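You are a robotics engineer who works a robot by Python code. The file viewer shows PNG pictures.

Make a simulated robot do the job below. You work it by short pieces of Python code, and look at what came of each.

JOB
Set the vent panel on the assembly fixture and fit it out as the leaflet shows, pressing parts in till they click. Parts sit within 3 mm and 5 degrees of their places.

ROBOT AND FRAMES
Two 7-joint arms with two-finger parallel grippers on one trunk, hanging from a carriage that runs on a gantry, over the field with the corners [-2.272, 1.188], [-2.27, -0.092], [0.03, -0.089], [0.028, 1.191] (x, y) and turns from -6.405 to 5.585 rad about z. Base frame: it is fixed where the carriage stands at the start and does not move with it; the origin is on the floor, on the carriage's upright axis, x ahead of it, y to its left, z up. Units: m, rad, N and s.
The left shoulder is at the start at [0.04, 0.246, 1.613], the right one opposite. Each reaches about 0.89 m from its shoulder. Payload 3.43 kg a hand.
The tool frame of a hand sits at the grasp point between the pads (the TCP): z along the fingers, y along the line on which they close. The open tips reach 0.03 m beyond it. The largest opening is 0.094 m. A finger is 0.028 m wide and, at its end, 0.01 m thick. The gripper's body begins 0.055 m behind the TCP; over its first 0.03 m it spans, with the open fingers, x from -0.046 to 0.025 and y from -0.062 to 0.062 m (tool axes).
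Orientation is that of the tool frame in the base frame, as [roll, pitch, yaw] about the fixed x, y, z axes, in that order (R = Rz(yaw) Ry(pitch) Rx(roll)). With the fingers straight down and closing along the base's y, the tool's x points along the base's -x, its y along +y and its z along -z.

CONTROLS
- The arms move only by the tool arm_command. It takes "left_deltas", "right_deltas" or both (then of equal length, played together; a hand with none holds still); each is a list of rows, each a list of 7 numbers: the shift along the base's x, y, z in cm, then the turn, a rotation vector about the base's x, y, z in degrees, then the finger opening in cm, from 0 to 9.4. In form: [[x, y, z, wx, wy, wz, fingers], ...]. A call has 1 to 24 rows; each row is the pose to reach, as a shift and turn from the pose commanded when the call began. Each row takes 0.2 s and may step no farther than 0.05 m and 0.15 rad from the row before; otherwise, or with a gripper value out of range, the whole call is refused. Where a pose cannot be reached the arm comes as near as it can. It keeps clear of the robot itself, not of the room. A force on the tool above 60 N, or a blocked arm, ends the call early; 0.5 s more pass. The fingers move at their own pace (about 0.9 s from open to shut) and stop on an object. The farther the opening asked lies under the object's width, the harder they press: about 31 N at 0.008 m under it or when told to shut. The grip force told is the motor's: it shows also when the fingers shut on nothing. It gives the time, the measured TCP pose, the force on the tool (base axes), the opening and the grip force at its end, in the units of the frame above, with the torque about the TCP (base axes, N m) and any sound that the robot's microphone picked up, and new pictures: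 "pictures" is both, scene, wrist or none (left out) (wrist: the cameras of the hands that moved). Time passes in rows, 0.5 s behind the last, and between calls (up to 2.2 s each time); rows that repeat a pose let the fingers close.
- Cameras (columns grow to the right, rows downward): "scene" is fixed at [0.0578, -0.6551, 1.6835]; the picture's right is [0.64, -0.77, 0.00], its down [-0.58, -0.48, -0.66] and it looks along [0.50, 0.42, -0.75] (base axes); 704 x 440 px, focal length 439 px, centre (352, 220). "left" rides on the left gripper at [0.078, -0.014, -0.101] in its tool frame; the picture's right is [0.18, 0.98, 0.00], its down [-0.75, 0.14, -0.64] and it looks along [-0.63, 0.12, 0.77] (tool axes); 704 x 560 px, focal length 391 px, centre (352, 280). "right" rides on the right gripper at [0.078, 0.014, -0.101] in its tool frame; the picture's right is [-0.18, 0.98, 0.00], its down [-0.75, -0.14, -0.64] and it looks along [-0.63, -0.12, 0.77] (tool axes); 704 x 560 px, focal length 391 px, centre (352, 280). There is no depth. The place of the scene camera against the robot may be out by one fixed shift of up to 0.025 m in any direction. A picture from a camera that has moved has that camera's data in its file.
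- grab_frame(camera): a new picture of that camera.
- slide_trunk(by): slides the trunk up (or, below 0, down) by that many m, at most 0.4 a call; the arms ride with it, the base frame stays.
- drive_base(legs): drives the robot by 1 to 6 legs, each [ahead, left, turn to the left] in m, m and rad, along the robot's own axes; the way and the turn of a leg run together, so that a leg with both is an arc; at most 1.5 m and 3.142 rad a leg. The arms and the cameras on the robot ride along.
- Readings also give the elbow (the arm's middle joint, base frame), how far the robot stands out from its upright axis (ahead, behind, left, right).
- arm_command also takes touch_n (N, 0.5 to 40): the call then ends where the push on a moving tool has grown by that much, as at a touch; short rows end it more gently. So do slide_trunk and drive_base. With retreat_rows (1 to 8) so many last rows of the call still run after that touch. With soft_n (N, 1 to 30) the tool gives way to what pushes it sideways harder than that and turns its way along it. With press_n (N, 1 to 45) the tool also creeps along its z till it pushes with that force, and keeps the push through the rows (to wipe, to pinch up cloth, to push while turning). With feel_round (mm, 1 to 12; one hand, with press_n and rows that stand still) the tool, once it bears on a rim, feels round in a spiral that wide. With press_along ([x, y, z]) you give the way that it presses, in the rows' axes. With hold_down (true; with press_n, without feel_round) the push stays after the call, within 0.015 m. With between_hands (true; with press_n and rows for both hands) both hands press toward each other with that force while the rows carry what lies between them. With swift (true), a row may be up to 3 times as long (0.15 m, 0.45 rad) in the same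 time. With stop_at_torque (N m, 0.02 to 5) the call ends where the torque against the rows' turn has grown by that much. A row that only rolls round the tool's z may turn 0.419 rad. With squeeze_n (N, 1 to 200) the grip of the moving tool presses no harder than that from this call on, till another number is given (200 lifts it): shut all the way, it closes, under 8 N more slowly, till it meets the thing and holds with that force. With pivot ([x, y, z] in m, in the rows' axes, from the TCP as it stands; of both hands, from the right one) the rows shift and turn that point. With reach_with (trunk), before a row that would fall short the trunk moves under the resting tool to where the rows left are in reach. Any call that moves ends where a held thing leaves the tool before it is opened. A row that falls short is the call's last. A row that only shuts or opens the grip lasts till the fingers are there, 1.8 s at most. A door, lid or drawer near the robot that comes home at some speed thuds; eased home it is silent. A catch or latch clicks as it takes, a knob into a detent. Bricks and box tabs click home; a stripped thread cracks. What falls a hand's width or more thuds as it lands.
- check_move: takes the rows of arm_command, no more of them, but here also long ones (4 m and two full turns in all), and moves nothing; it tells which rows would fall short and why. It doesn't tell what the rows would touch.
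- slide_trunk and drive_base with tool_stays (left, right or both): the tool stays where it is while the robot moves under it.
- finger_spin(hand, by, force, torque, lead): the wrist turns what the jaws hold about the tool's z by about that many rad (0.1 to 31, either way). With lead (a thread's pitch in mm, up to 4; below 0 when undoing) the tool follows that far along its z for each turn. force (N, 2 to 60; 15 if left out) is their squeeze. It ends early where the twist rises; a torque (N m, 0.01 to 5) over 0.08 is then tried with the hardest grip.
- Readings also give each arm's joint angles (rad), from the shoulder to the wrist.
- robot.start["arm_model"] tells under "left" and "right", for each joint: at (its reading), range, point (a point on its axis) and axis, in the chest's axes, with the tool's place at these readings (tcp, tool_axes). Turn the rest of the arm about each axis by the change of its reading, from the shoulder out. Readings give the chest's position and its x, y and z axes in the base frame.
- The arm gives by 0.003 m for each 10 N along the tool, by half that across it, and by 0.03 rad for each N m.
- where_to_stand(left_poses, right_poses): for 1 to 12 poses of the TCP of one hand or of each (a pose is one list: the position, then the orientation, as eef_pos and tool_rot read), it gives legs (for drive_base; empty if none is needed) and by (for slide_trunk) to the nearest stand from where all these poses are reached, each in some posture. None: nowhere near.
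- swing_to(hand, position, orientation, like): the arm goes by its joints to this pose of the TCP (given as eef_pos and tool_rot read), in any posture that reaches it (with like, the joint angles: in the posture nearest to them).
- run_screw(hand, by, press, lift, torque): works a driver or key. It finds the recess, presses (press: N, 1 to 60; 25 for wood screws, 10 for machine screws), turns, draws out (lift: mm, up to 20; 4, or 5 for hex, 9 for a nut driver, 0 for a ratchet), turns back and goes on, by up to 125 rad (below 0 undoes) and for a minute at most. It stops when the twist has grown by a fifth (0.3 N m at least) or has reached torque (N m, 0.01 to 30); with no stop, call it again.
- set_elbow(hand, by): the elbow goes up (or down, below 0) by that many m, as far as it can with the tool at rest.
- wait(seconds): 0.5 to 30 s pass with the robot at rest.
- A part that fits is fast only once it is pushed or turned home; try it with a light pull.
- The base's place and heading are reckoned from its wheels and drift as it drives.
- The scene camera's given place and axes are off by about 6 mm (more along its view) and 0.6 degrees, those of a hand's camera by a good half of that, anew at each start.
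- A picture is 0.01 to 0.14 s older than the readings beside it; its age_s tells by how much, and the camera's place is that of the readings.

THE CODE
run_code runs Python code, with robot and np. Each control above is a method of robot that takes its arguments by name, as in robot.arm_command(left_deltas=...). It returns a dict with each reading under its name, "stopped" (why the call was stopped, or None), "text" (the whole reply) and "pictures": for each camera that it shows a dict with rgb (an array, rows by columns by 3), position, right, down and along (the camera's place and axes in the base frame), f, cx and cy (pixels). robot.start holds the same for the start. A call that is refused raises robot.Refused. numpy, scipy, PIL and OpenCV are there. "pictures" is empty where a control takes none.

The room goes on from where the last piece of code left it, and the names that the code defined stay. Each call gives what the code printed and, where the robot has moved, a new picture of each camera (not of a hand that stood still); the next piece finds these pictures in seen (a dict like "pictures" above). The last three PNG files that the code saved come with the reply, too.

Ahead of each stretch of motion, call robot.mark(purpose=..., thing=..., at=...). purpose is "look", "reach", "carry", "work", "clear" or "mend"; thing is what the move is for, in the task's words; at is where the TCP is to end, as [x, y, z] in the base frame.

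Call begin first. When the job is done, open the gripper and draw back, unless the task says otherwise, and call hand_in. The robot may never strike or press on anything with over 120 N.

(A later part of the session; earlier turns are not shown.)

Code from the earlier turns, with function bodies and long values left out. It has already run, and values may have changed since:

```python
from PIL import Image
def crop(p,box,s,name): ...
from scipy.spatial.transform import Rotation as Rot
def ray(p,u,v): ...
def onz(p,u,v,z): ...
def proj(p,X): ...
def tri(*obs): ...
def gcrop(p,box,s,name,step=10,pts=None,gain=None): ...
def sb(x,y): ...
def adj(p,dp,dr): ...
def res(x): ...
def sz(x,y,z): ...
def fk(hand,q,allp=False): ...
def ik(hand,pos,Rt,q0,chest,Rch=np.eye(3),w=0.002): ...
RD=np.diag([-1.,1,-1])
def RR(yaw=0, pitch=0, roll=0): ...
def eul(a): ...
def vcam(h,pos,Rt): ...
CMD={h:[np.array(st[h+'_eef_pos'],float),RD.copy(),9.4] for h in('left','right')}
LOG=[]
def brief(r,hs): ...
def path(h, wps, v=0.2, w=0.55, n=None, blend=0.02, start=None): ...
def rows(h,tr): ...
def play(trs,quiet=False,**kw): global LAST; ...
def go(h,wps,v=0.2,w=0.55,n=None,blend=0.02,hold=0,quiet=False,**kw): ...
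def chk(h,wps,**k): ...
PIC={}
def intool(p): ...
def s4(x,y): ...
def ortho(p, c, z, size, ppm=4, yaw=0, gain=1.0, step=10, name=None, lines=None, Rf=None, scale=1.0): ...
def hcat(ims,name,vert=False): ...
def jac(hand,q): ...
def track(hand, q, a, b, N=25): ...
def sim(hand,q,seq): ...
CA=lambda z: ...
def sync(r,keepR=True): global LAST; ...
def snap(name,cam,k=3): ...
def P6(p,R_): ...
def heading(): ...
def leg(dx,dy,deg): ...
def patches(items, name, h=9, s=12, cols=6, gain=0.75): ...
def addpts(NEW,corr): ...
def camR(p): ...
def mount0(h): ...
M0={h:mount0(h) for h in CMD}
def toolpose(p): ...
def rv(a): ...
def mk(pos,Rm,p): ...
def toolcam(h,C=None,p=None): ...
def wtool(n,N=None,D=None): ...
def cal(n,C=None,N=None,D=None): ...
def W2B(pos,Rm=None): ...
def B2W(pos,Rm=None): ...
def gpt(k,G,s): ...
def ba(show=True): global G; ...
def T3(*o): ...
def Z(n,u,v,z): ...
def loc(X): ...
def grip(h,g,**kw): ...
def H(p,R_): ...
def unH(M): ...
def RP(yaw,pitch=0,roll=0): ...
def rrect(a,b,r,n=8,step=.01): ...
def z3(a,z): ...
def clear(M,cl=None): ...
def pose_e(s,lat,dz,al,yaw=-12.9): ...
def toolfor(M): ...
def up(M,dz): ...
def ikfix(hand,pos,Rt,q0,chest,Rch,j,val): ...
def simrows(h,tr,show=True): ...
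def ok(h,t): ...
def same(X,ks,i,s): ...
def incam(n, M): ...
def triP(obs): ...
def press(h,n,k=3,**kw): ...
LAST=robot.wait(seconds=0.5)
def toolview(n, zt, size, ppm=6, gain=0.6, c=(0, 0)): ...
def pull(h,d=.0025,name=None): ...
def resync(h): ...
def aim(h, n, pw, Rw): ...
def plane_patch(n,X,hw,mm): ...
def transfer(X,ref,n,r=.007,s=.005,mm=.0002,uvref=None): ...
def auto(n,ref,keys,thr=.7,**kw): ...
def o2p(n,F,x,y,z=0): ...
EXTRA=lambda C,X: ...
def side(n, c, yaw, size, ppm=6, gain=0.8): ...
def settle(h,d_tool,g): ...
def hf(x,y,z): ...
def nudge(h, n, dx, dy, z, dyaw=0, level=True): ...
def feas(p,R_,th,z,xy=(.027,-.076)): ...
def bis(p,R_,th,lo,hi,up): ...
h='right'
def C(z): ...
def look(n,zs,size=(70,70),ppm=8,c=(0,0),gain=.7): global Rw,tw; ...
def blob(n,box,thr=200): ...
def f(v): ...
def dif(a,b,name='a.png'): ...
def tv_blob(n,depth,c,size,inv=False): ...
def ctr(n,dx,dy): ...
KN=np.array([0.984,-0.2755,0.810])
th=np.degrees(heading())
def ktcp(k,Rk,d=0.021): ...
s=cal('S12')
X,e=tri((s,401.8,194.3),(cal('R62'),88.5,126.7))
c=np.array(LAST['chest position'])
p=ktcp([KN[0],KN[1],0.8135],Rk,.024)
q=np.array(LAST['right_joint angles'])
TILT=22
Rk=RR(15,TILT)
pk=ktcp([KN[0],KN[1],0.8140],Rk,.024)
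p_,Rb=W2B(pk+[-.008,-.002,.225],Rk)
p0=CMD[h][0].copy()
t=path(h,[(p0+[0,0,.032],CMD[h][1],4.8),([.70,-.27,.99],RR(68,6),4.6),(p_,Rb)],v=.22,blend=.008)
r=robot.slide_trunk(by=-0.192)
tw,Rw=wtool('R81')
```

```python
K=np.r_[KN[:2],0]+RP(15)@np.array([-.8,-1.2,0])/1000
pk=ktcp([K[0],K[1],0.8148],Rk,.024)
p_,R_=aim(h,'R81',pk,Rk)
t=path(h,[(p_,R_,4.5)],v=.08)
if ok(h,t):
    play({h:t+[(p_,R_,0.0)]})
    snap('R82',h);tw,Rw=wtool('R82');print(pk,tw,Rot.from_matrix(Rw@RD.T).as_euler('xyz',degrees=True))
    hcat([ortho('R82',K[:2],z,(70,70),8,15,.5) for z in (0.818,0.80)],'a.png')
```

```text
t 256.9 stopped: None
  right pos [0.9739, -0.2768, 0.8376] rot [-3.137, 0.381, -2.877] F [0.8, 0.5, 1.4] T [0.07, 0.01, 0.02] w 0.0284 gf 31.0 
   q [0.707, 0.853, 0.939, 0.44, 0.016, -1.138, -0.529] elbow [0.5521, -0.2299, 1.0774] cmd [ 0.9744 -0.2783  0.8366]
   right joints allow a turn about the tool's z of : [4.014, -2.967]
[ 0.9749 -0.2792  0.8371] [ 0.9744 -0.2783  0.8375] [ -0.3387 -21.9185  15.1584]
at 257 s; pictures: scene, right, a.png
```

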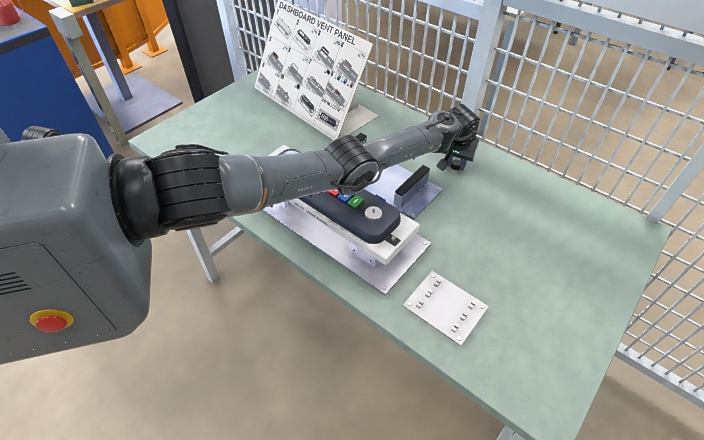

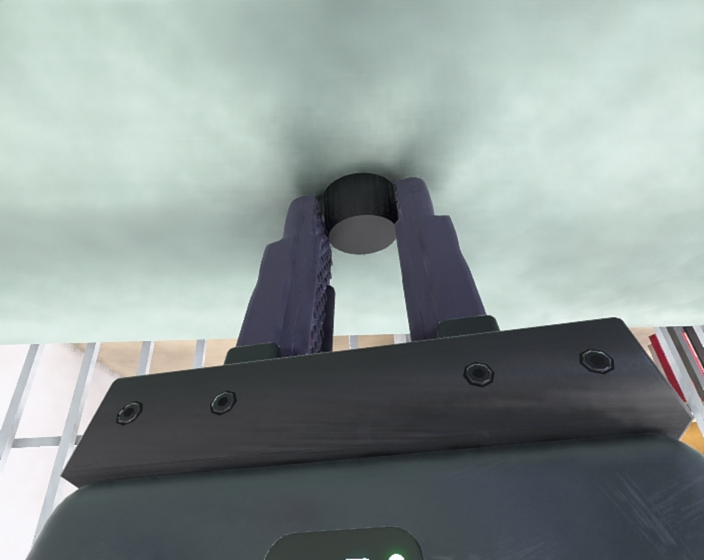

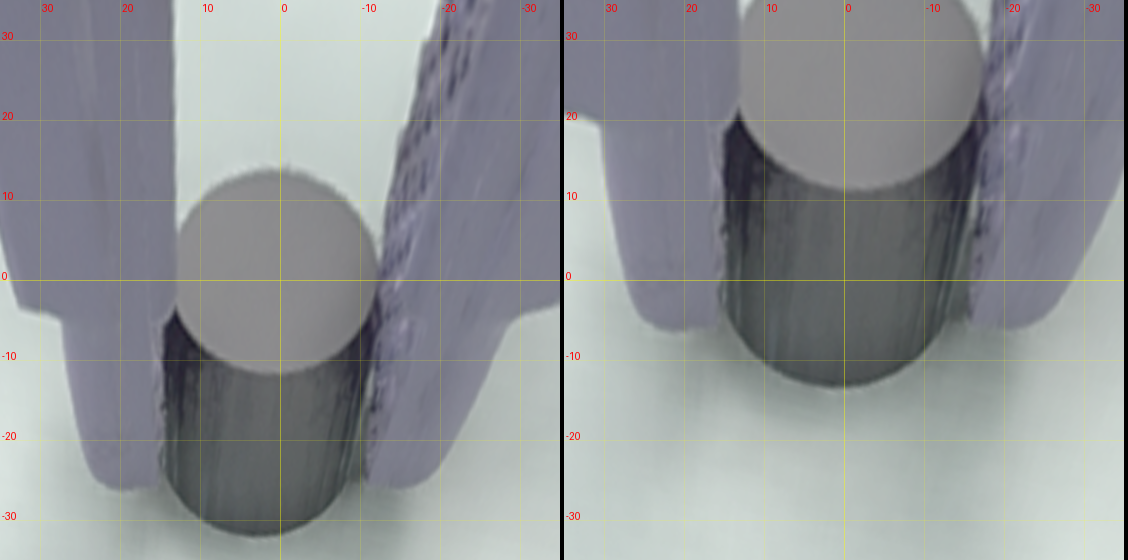

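```python
kb=np.r_[K[:2],.8]+RP(15)@np.array([1.0,0.5,0])/1000
KT=Rw.T@(kb-tw);KA=Rw.T@np.array([0,0,1.]);R82=Rw.copy();print(KT,KA)
DC=np.array([0.5997,-0.2665,0.9257])
Rp=RR(25,22)
robot.mark(purpose='carry',thing='knob',at=W2B(DC-Rp@KT).tolist())
r=robot.slide_trunk(by=0.175);sync(r)
p_,R_=W2B(DC+[0,0,.021]-Rp@KT,Rp)
t=path(h,[(p_+[.03,0,.02],R_),(p_,R_)],v=.2,blend=.012)
if ok(h,t):
    play({h:t})
    snap('R83',h);tw,Rw=wtool('R83');print(tw,Rot.from_matrix(Rw@RD.T).as_euler('xyz',degrees=True),'knob bottom',tw+Rw@KT)
    hcat([ortho('R83',DC[:2],z,(70,70),7,25,.6) for z in (0.9257,0.938,(tw+Rw@KT)[2])],'a.png');dif('R82','R83','b.png')
```

```text
[ 0.0045 -0.0003  0.0386] [-0.3733 -0.0055 -0.9277]
t 259.7 stopped: None
  left pos [0.219, 0.4386, 0.9829] rot [3.141, 0.0, -0.649] F [0.2, 0.1, 0.6] T [-0.02, -0.01, 0.0] w 0.0879 gf 0.0 
   q [0.365, -0.159, -0.012, 1.501, -0.454, -1.904, 2.047] elbow [-0.0176, 0.1871, 1.0954] cmd [0.219  0.4386 0.9829]
  right pos [0.9746, -0.2782, 1.0117] rot [-3.137, 0.381, -2.877] F [-0.1, -0.5, 0.5] T [0.04, 0.03, -0.01] w 0.0284 gf 30.6 
   q [0.707, 0.85, 0.939, 0.443, 0.021, -1.14, -0.534] elbow [0.5571, -0.2267, 1.2518] cmd [ 0.9746 -0.2782  1.0117]
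chest [0.0266, -0.0773, 1.3948] [0.0238, -0.0767, 0.943]
t 263.0 stopped: None
  right pos [0.5893, -0.2699, 0.9855] rot [-3.14, 0.393, -2.705] F [0.0, -0.7, -0.5] T [0.0, 0.0, 0.03] w 0.0284 gf 31.5 
   q [0.508, -0.25, 1.808, 2.182, -0.375, -1.726, -0.967] elbow [0.2974, -0.0289, 1.1004] cmd [ 0.5901 -0.2696  0.9842]
   right joints allow a turn about the tool's z of : [0.524, -2.443]
[ 0.5899 -0.2712  0.9853] [ -0.2192 -22.4065  24.9358] knob bottom [ 0.5996 -0.2671  0.9479]
at 263 s; pictures: scene, right, left, a.png, b.png
```

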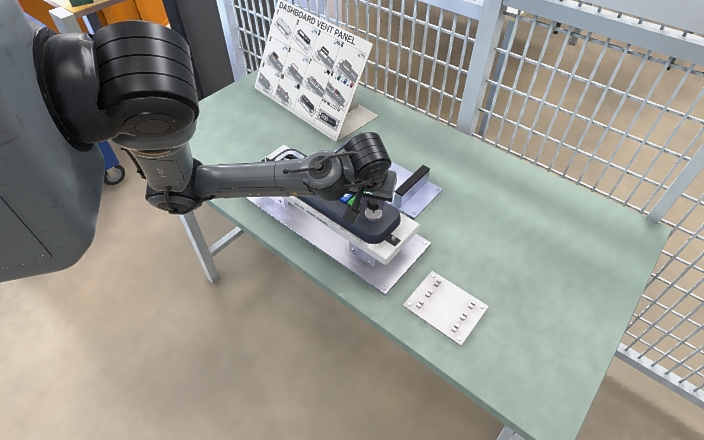

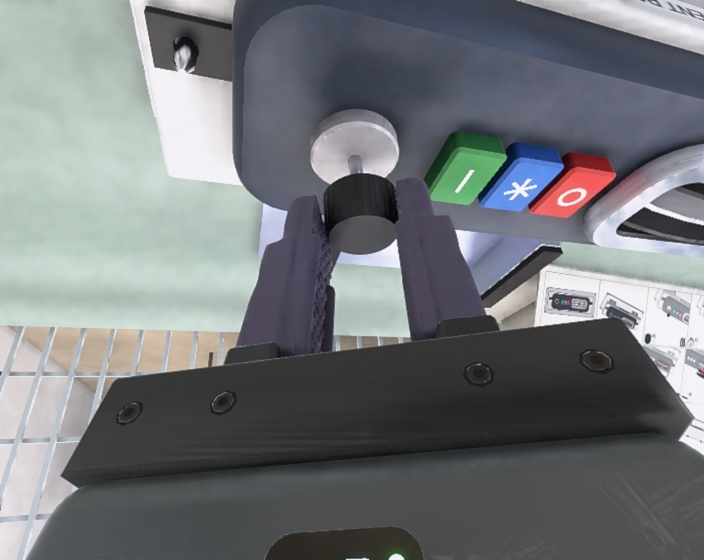

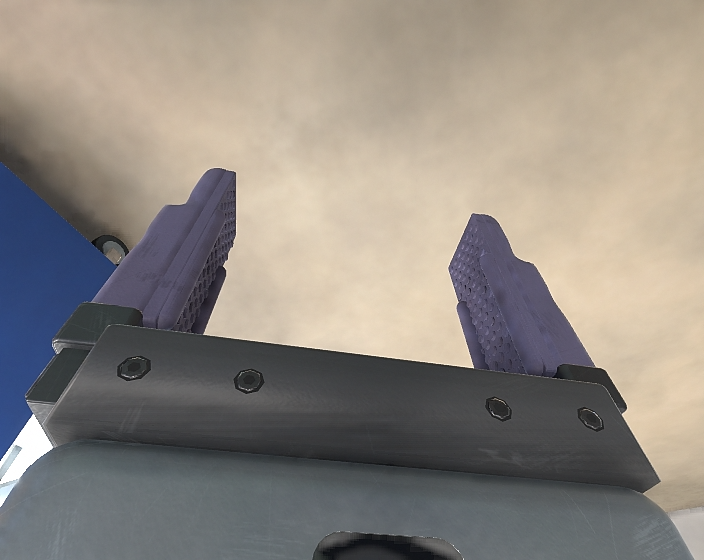

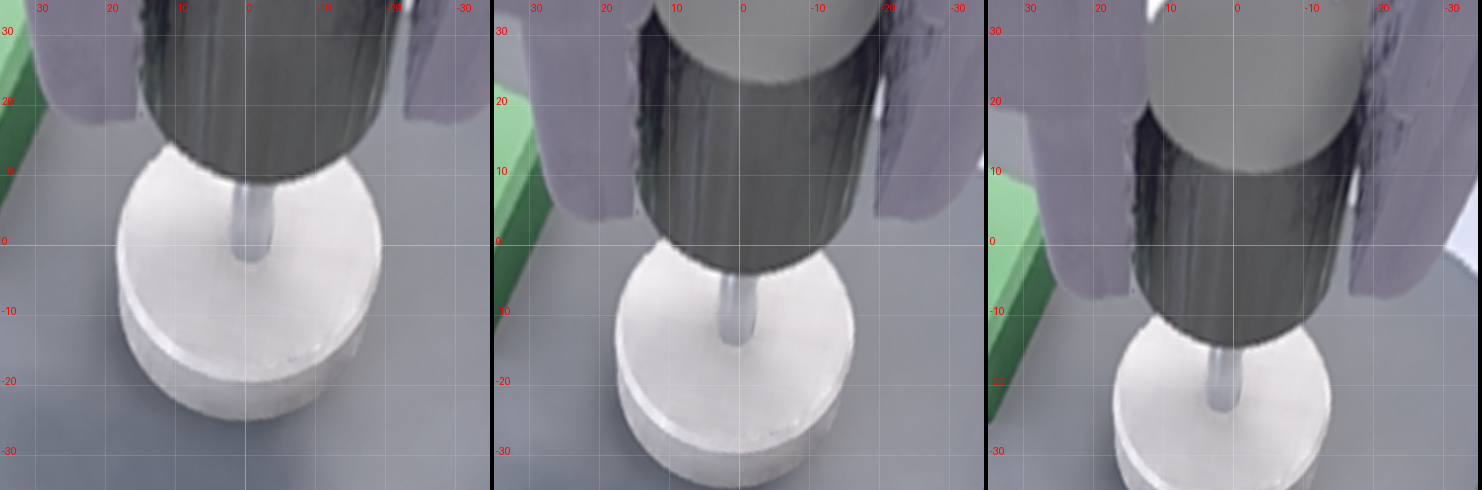

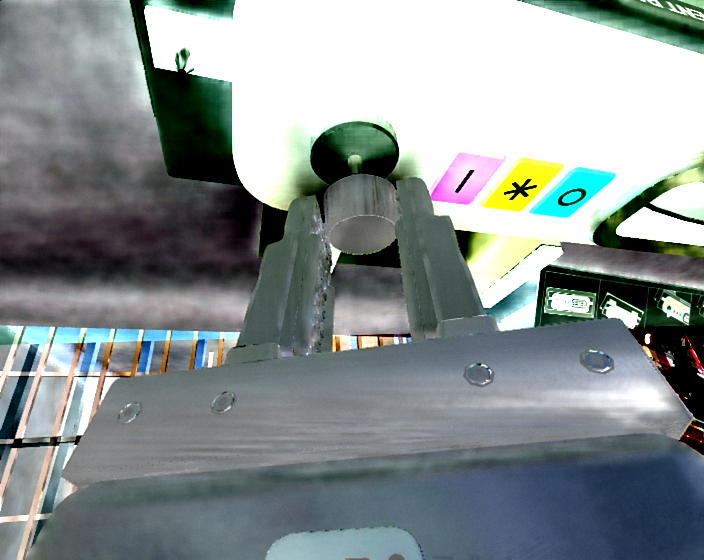

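```python
D2=DC+RP(25)@np.array([0.1,-.55,0])/1000
Rp=rv([0,0,np.radians(9.8)])@R82
p1,R_=aim(h,'R83',D2+[0,0,.016]-Rp@KT,Rp)
p2=p1.copy();p2[2]-=0.023
t=path(h,[(p1,R_),(p2,R_)],v=.02,blend=0.001)
if ok(h,t):
    r=play({h:t},touch_n=8)
    snap('R84',h);tw,Rw=wtool('R84');print(tw,Rot.from_matrix(Rw@RD.T).as_euler('xyz',degrees=True),'knob bottom',tw+Rw@KT)
    hcat([ortho('R84',DC[:2],z,(70,70),7,25,.6) for z in (0.9257,(tw+Rw@KT)[2],(tw+Rw@KT)[2]+.018)],'a.png');dif('R83','R84','b.png')
```

```text
t 265.2 stopped: stopped in row 8 (right hand): the force on the tool changed by as much as was asked; the commanded pose now lies on the row's line, as far along as the tool got
  right pos [0.5906, -0.2693, 0.9637] rot [-3.137, 0.385, -2.706] F [-2.2, 0.0, 0.2] T [-0.01, -0.08, 0.01] w 0.0284 gf 31.0 
   q [0.482, -0.264, 1.81, 2.133, -0.377, -1.667, -0.958] elbow [0.2881, -0.0336, 1.0943] cmd [ 0.5906 -0.2693  0.9637]
   right joints allow a turn about the tool's z of : [0.175, -2.443]
   heard : snap
   stopped in row 8 (right hand) : the force on the tool changed by as much as was asked; the commanded pose now lies on the row's line, as far along as the tool got
[ 0.5905 -0.2704  0.9641] [ -0.3678 -22.1077  24.9676] knob bottom [ 0.6001 -0.2666  0.9266]
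at 265 s; pictures: scene, right, a.png, b.png
```

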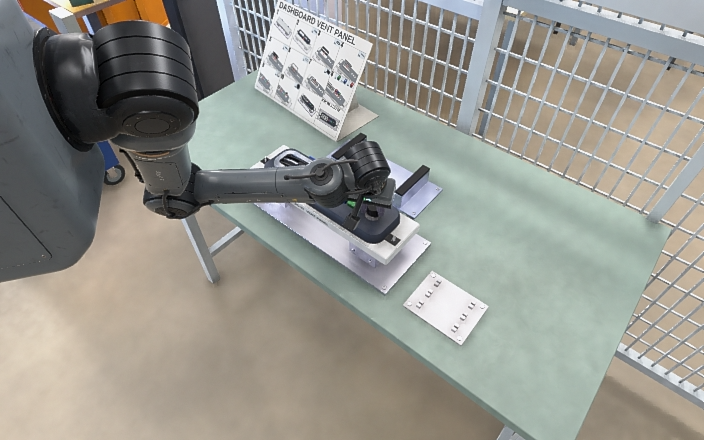

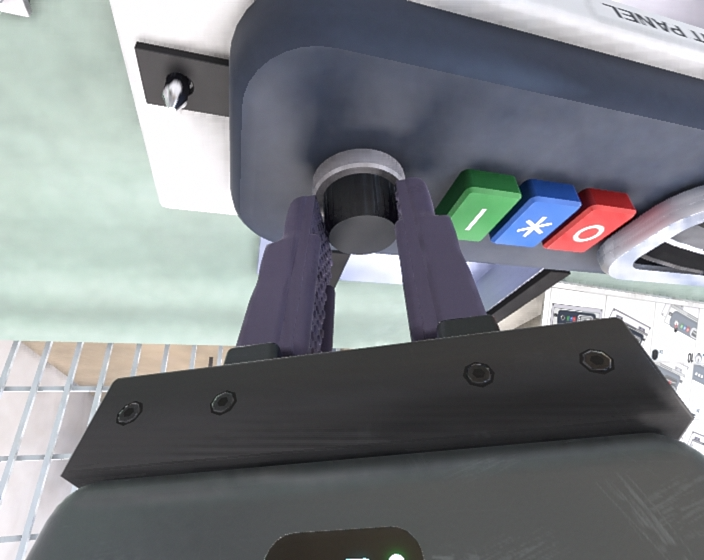

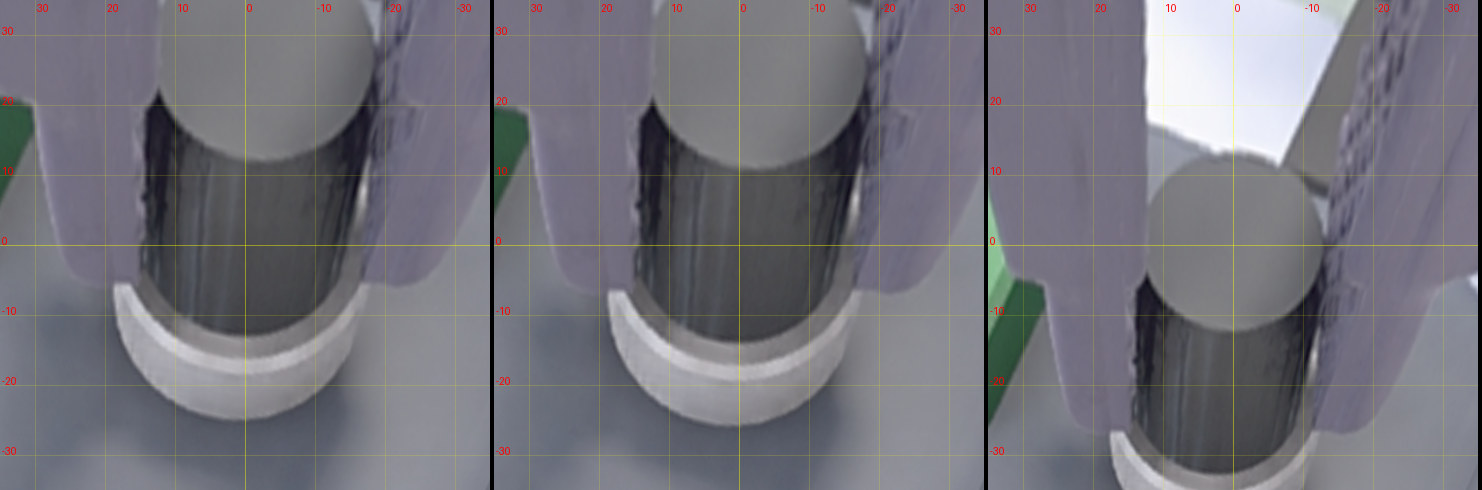

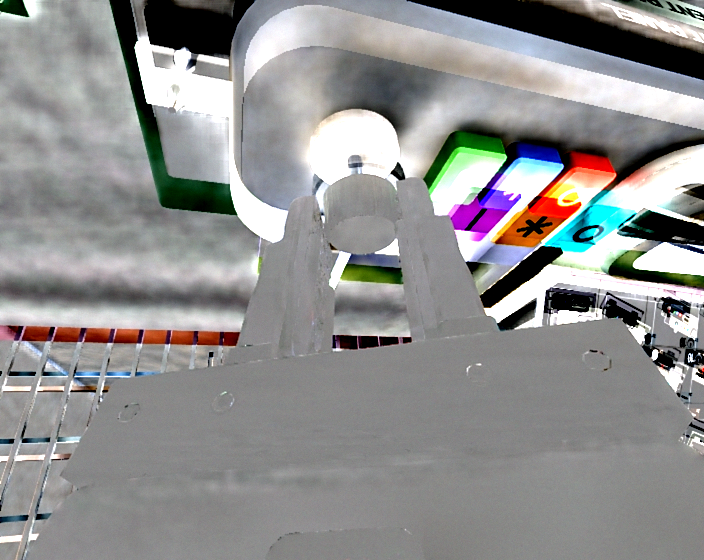

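```python
robot.mark(purpose='work',thing='knob',at=CMD[h][0].tolist())
p0=CMD[h][0].copy()
r=play({h:[(p0+[-.0003,0,.0017],R_,0.)]})
snap('R85',h);dif('R84','R85','b.png')
if not r.get('heard'):
    r=play({h:[(p0+[-.0003,0,-.0012],R_,0.)]})
    if not r.get('heard'):
        robot.mark(purpose='clear',thing='knob',at=(CMD[h][0]+[-.1,0,.08]).tolist())
        r=grip(h,3.9);resync(h);CMD[h][1]=R_.copy()
        snap('R86',h)
```

```text
t 265.7 stopped: None
  right pos [0.5907, -0.2691, 0.9642] rot [-3.134, 0.384, -2.704] F [0.8, -2.1, -2.9] T [-0.11, -0.09, -0.02] w 0.0284 gf 30.6 
   q [0.478, -0.267, 1.805, 2.135, -0.379, -1.665, -0.953] elbow [0.284, -0.0346, 1.0937] cmd [ 0.5903 -0.2693  0.9654]
   right joints allow a turn about the tool's z of : [0.175, -2.443]
t 266.0 stopped: None
  right pos [0.5909, -0.2693, 0.9638] rot [-3.139, 0.375, -2.706] F [-1.7, -0.9, 5.0] T [-0.06, -0.11, 0.03] w 0.0284 gf 30.9 
   q [0.468, -0.264, 1.794, 2.129, -0.379, -1.672, -0.939] elbow [0.2871, -0.0378, 1.0925] cmd [ 0.5903 -0.2693  0.9625]
   right joints allow a turn about the tool's z of : [0.175, -2.443]
t 267.2 stopped: None
  right pos [0.5909, -0.2693, 0.9638] rot [-3.138, 0.377, -2.707] F [-0.4, 0.5, 0.2] T [0.0, -0.02, 0.0] w 0.0392 gf 0.1 
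   q [0.466, -0.264, 1.794, 2.131, -0.379, -1.672, -0.939] elbow [0.2871, -0.0378, 1.0925] cmd [ 0.5903 -0.2693  0.9625]
   left_mean force : [0.24, -0.12, 0.14]
   right_mean force : [-0.25, -0.01, -0.16]
   right joints allow a turn about the tool's z of : [0.175, -2.443]
at 267 s; pictures: scene, right, b.png
```

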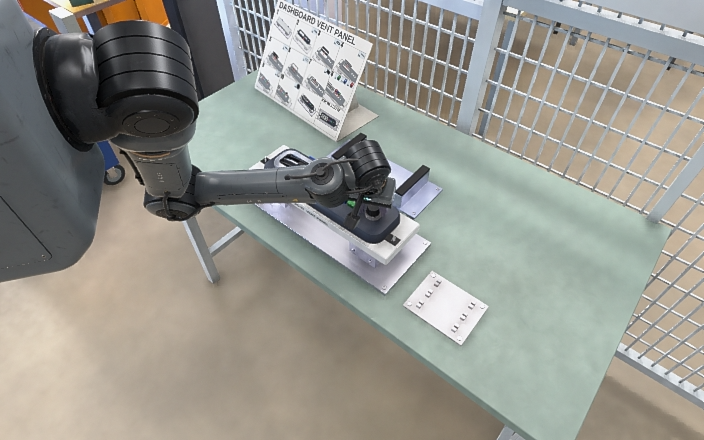

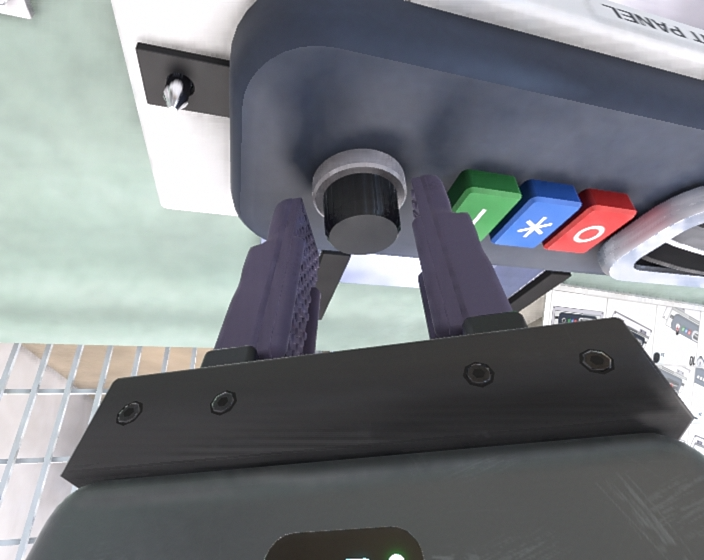

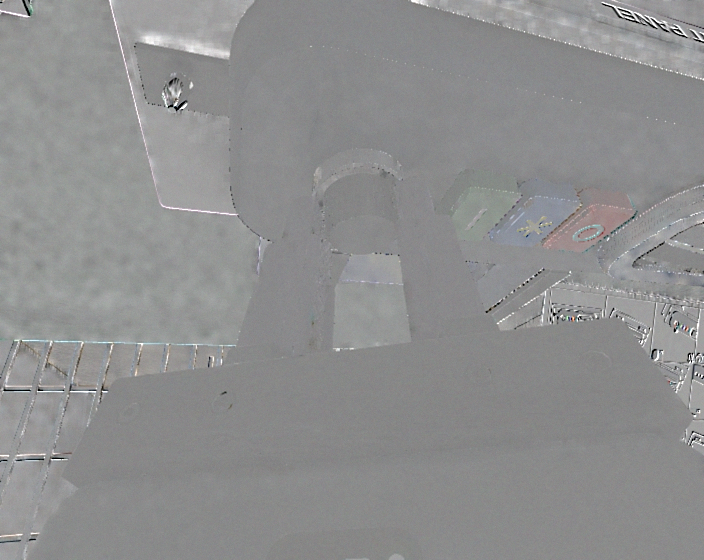

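```python
c=np.array(LAST['chest position']);q=np.array(LAST['right_joint angles'])
def camat(p,Rt):
    mp,mR=M0['right'];return mk(np.array(p)+Rt@mp,Rt@mR,PIC['R86'])
pts=np.array([[.6,-.267,.94],[.6,-.11,.93],[.6,-.045,.935],[.6,.03,.93],[.59,.075,.9]])
for p,Rt in [([.54,-.25,1.06],RR(35,30)),([.52,-.22,1.06],RR(30,32)),([.54,-.20,1.08],RR(25,30)),([.52,-.27,1.08],RR(40,35)),([.55,-.22,1.10],RR(30,32))]:
    print(proj(camat(p,Rt),pts).round().tolist())
    sim('right',q,[(CMD[h][0],CMD[h][1],c,th),(np.array(p),Rt,c,th)])
    ok(h,path(h,[(CMD[h][0]+[-.004,-.002,.03],None),(p,Rt,6.5)]))
```

```text
[[255.0, 103.0], [470.0, 151.0], [534.0, 174.0], [590.0, 186.0], [621.0, 162.0]]
[ 0.54 -0.25  1.06] 1.3952 54.21988923102523 [ 0.81 -0.22  2.02  2.45 -0.29 -1.98 -1.48] err 0.004 elbow(chest) [ 0.275 -0.199 -0.241]
[[201.0, 115.0], [435.0, 144.0], [508.0, 163.0], [575.0, 170.0], [611.0, 141.0]]
[ 0.52 -0.22  1.06] 1.3952 54.21988923102523 [ 0.91 -0.37  2.09  2.48 -0.23 -1.85 -1.5 ] err 0.070 elbow(chest) [ 0.288 -0.149 -0.211]
CHECK: right hand would fall short: row 6 (row 6: joint 4 at its end (1 is at the shoulder); short by 0.011 m and 0.017 rad; the last pose is in reach with the trunk moved by 0.05 m; with reach_with the robot looks for a place from which the rows are in reach)
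[[178.0, 69.0], [435.0, 98.0], [518.0, 117.0], [597.0, 125.0], [639.0, 93.0]]
[ 0.54 -0.2   1.08] 1.3952 54.21988923102523 [ 0.94 -0.37  2.05  2.48 -0.58 -1.82 -1.05] err 0.062 elbow(chest) [ 0.294 -0.149 -0.204]
CHECK: right hand would fall short: row 6 (row 6: joint 3, 4, 5 at its end (1 is at the shoulder); short by 0.012 m and 0.017 rad; the last pose is in reach with the trunk moved by 0.05 m; with reach_with the robot looks for a place from which the rows are in reach)
[[260.0, 85.0], [447.0, 136.0], [500.0, 159.0], [548.0, 170.0], [574.0, 149.0]]
[ 0.52 -0.27  1.08] 1.3952 54.21988923102523 [ 0.85 -0.08  2.1   2.48 -0.19 -1.98 -1.77] err 0.200 elbow(chest) [ 0.285 -0.247 -0.236]
CHECK: right hand would fall short: row 5, 6 (row 5: joint 6 at its end (1 is at the shoulder); short by 0.019 m and 0.052 rad; another posture of the arm reaches the last pose; with reach_with the robot looks for a place from which the rows are in reach)
[[204.0, 13.0], [450.0, 67.0], [524.0, 93.0], [593.0, 107.0], [629.0, 81.0]]
[ 0.55 -0.22  1.1 ] 1.3952 54.21988923102523 [ 0.81 -0.32  1.88  2.48 -0.3  -1.97 -1.26] err 0.073 elbow(chest) [ 0.273 -0.168 -0.236]
CHECK: right hand would fall short: row 6 (row 6: joint 4 at its end (1 is at the shoulder); short by 0.013 m and 0.017 rad; the last pose is in reach with the trunk moved by 0.05 m; with reach_with the robot looks for a place from which the rows are in reach)
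at 267 s; pictures: scene
```

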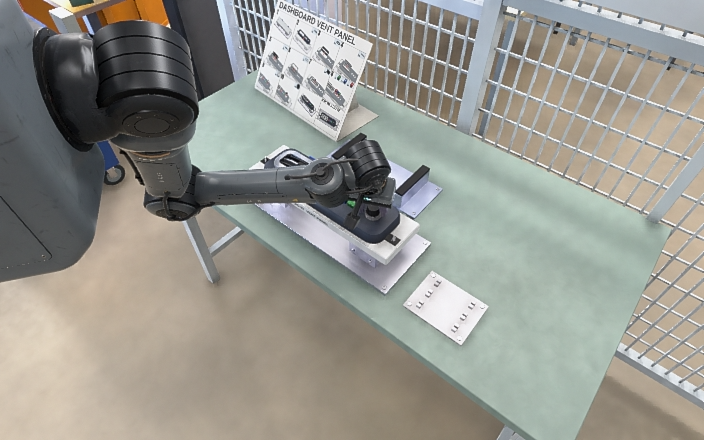

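```python
pe=np.array([.552,-.25,1.045])
robot.mark(purpose='clear',thing='vent panel',at=pe.tolist())
t=path(h,[(CMD[h][0]+[-.005,-.002,.032],None,3.9),(pe,RR(31,28),7.0)],v=.15,blend=.008)
if ok(h,t):
    play({h:t})
    snap('R87',h,5);tw,Rw=wtool('R87')
    gcrop(PIC['R87'],(400,80,704,280),5,'a.png',gain=.6,step=50)
    ortho('R87',(.6,-.13),.925,(140,420),3.5,0,.7,20).save('b.png')
```

```text
t 268.7 stopped: None
  right pos [0.5499, -0.2495, 1.0438] rot [-3.142, 0.486, -2.603] F [1.2, 0.3, -0.3] T [0.0, 0.03, 0.02] w 0.0704 gf 0.0 
   q [0.73, -0.278, 1.95, 2.409, -0.291, -1.888, -1.319] elbow [0.3223, 0.0223, 1.1359] cmd [ 0.552 -0.25   1.045]
   right joints allow a turn about the tool's z of : [0.698, -1.745]
at 269 s; pictures: scene, right, a.png, b.png
```

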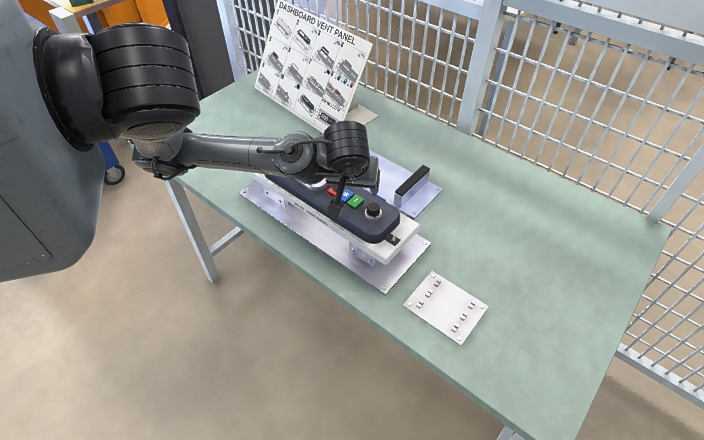

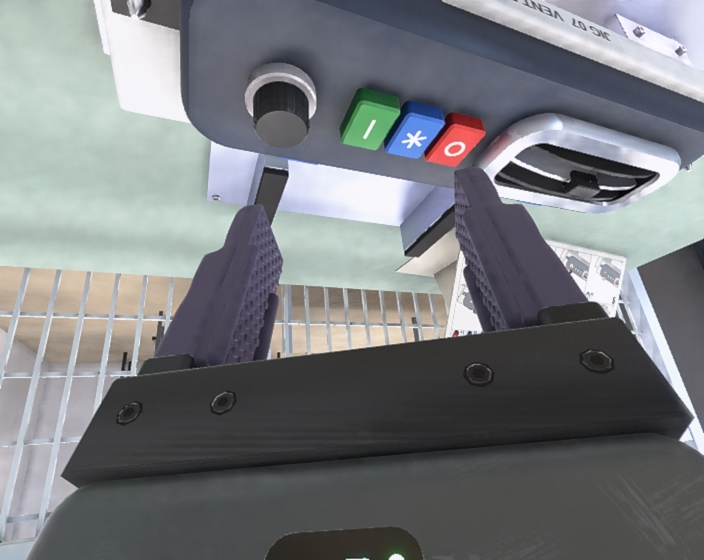

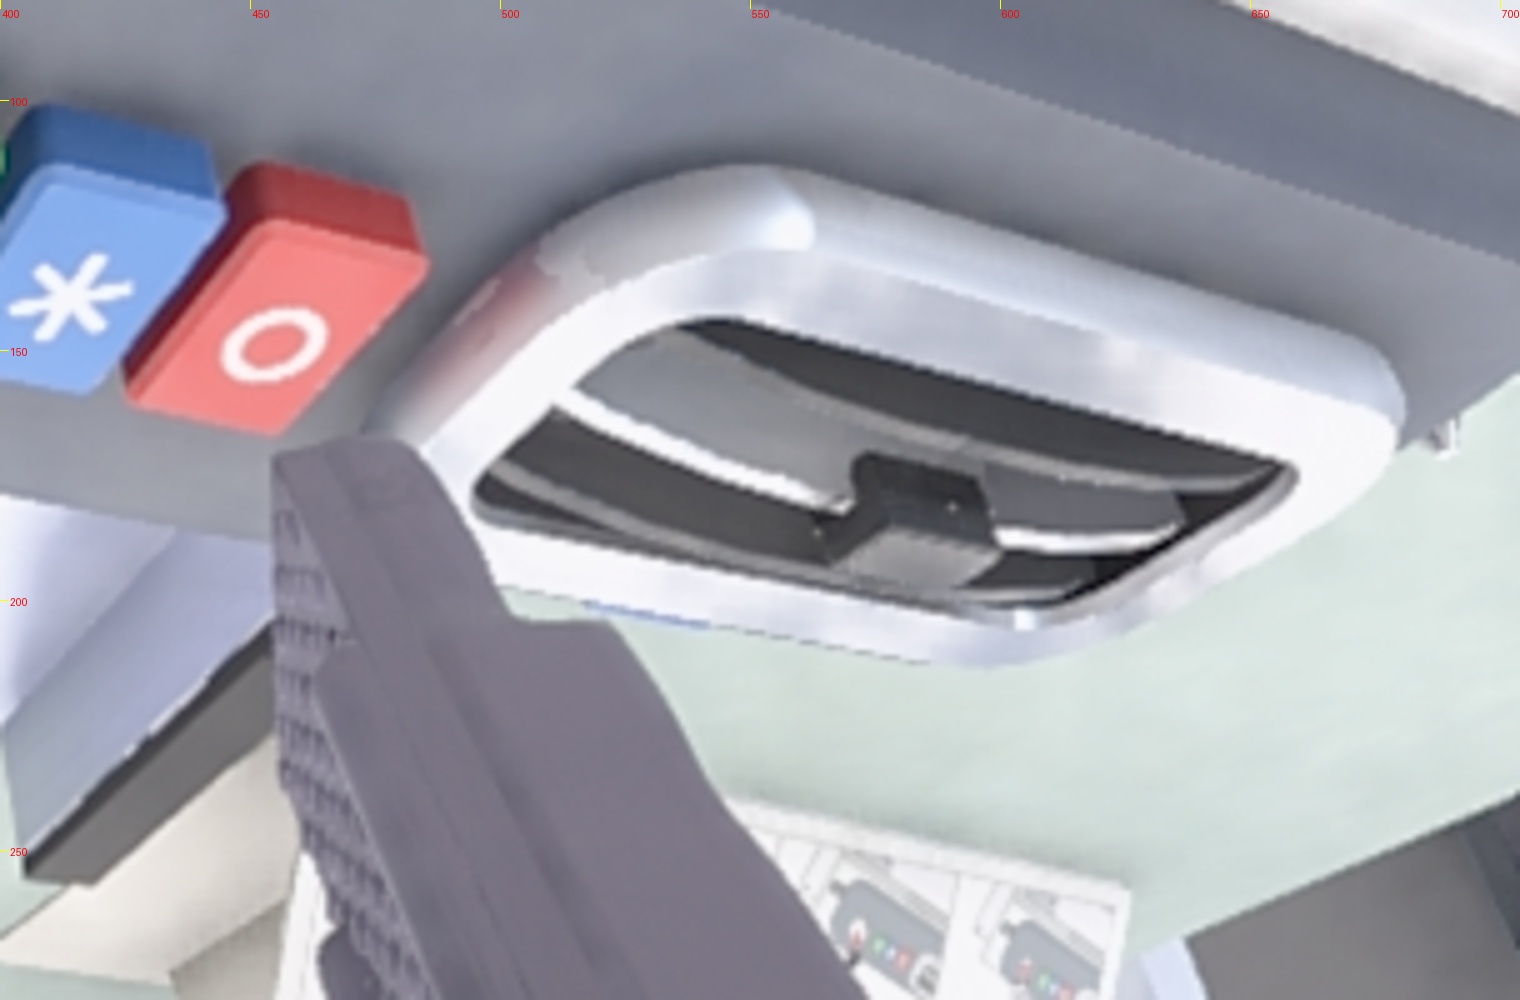

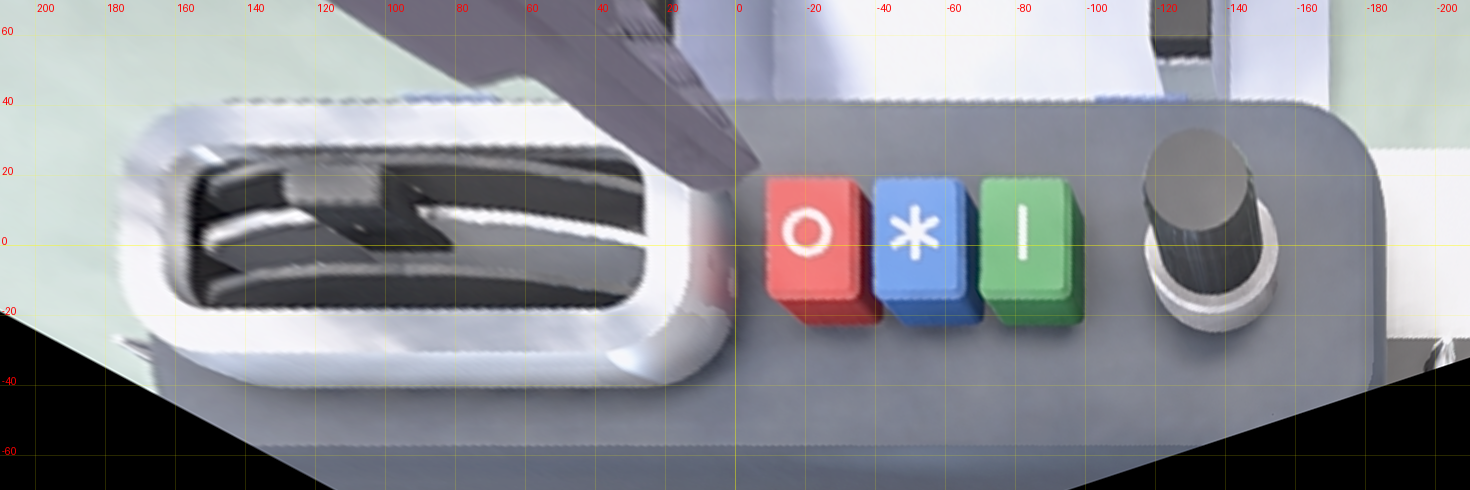

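```python
ims=[side('R87',np.array([.5995+d,-.0445,.93]),90,(40,150),8,.55) for d in (.015,0,-.015)]
hcat(ims,'a.png',True)
snap('S16','scene',5)
hcat([Image.fromarray(PIC[n]['rgb']).crop((235,135,445,275)).resize((840,560),Image.BICUBIC) for n in ('S12','S16')],'b.png')
gcrop(PIC['R86'],(120,20,260,140),7,'c.png',gain=.6,step=50)
print([(r['time_s'],r['heard']) for r,_ in LOG if 'heard' in r])
```

```text
[(64.0, 'snap'), (136.7, 'snap'), (161.2, 'snap'), (185.2, 'snap'), (201.3, 'snap'), (215.3, 'snap'), (217.1, 'pop'), (231.6, 'snap'), (246.3, 'snap'), (265.2, 'snap')]
at 269 s; pictures: a.png, b.png, c.png
```

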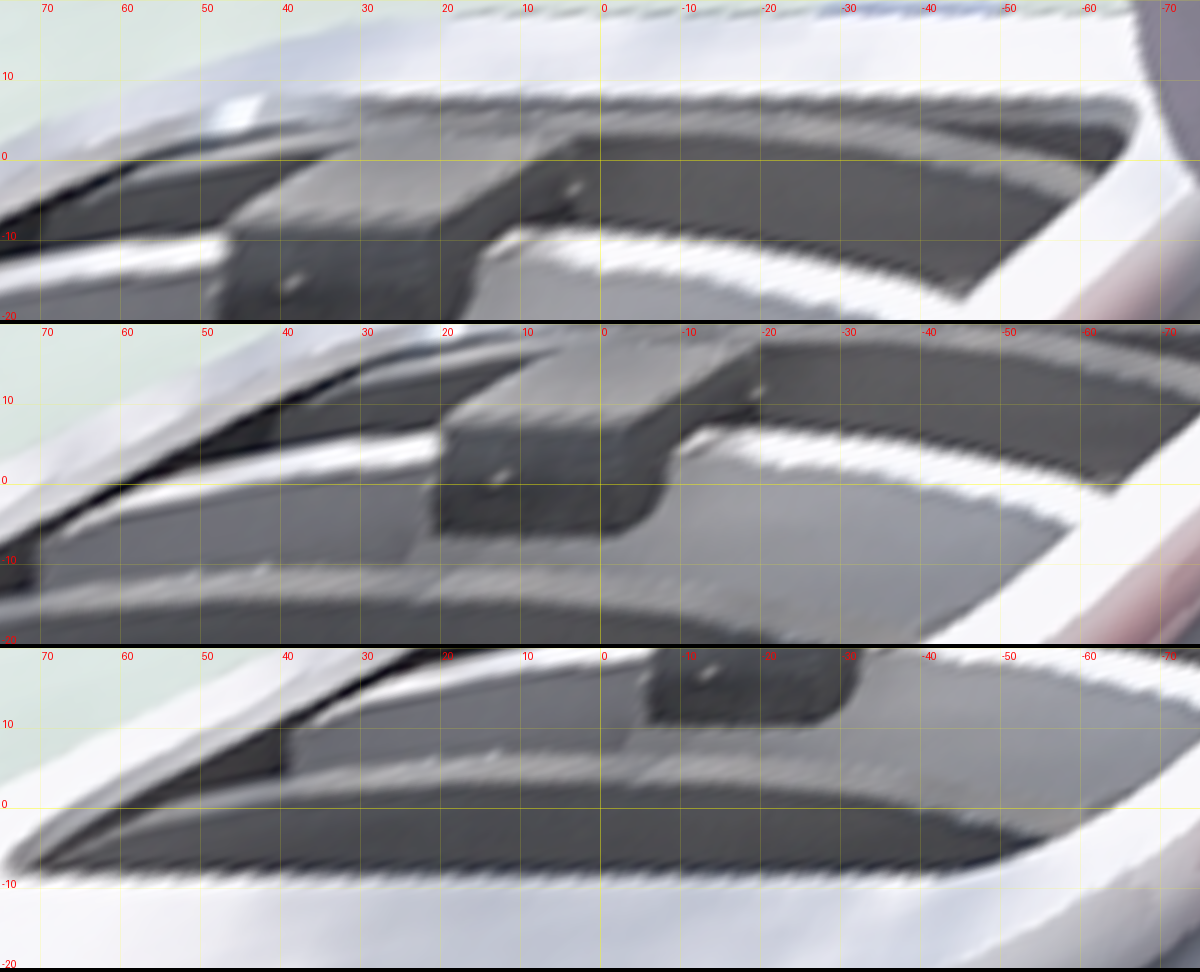

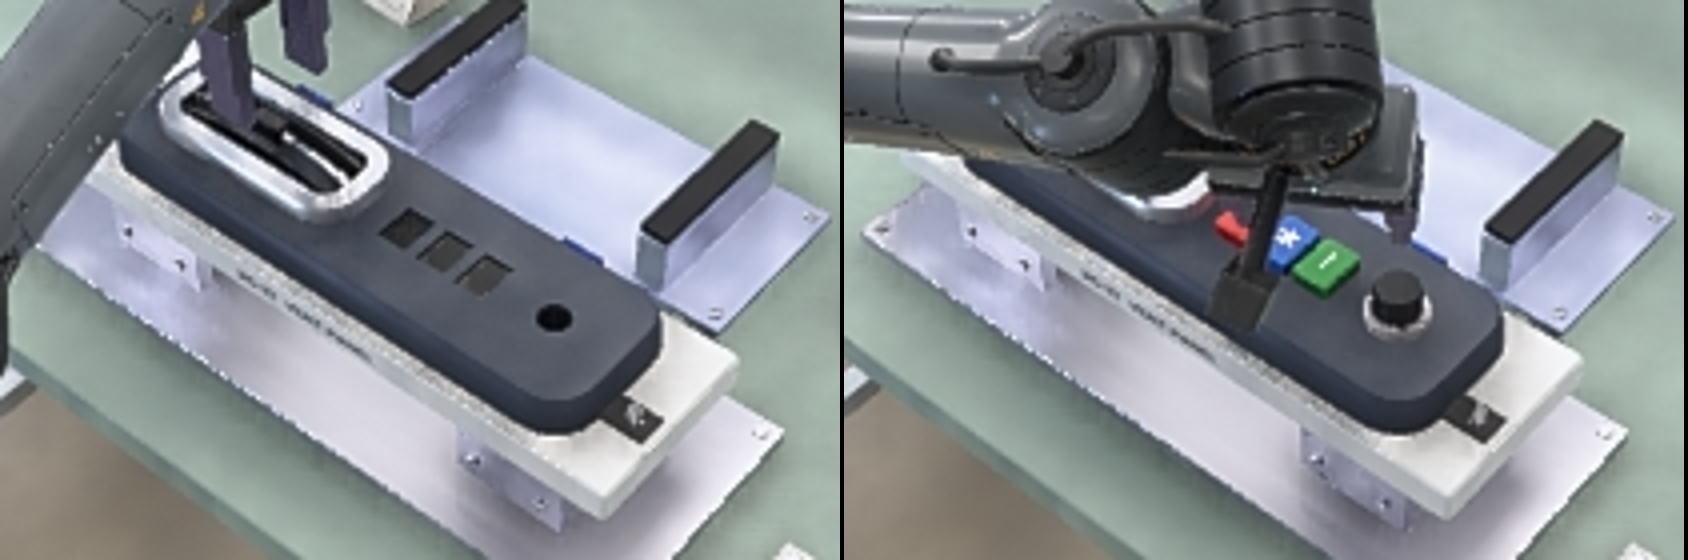

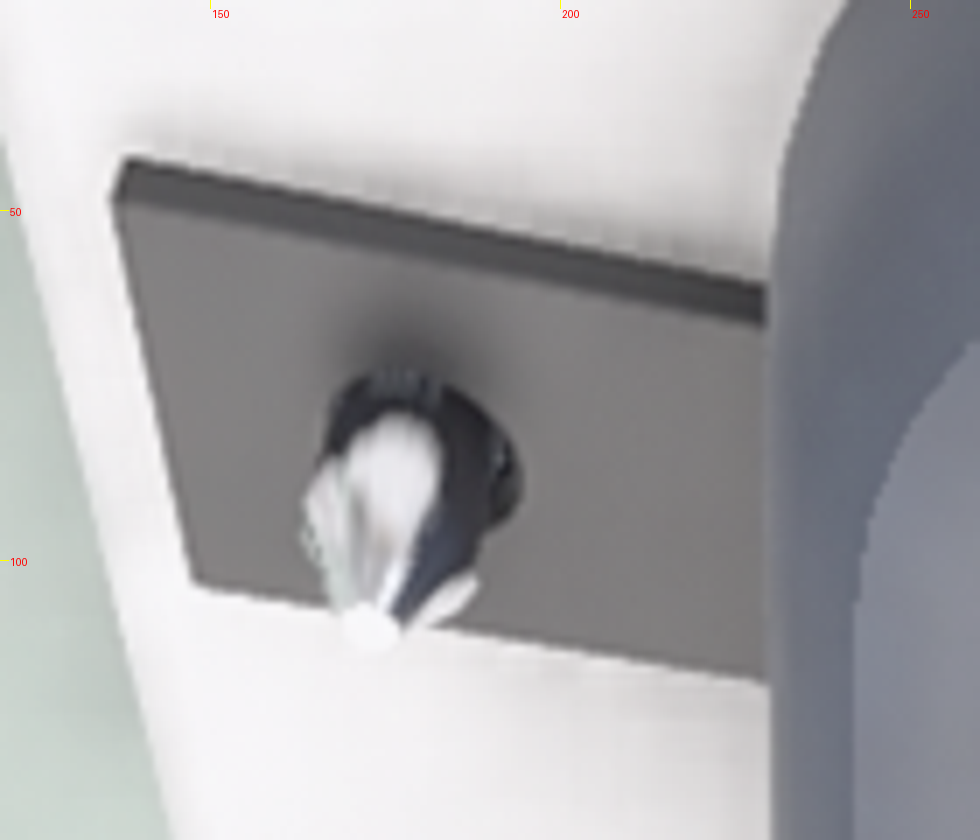

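```python
robot.mark(purpose='clear',thing='vent panel',at=(CMD[h][0]+[0,0,.12]).tolist())
r=robot.slide_trunk(by=0.12);sync(r)
snap('S17','scene',5)
Image.fromarray(PIC['S17']['rgb']).crop((235,130,445,275)).resize((1260,870),Image.BICUBIC).save('a.png')
```

```text
t 270.7 stopped: None
  left pos [0.2196, 0.4389, 1.1033] rot [3.141, 0.0, -0.649] F [0.2, 0.1, 0.2] T [0.04, 0.01, -0.03] w 0.0879 gf 0.0 
   q [0.365, -0.161, -0.01, 1.499, -0.461, -1.906, 2.053] elbow [-0.0187, 0.1886, 1.2142] cmd [0.2196 0.4389 1.1033]
  right pos [0.5498, -0.2489, 1.1625] rot [3.139, 0.494, -2.603] F [0.6, 0.0, -0.1] T [-0.01, -0.02, 0.0] w 0.0704 gf 0.1 
   q [0.745, -0.272, 1.967, 2.405, -0.29, -1.885, -1.339] elbow [0.3255, 0.0226, 1.2605] cmd [ 0.5498 -0.2489  1.1625]
chest [0.0252, -0.0783, 1.5163] [0.0238, -0.0767, 0.943]
at 271 s; pictures: scene, right, left, a.png
```

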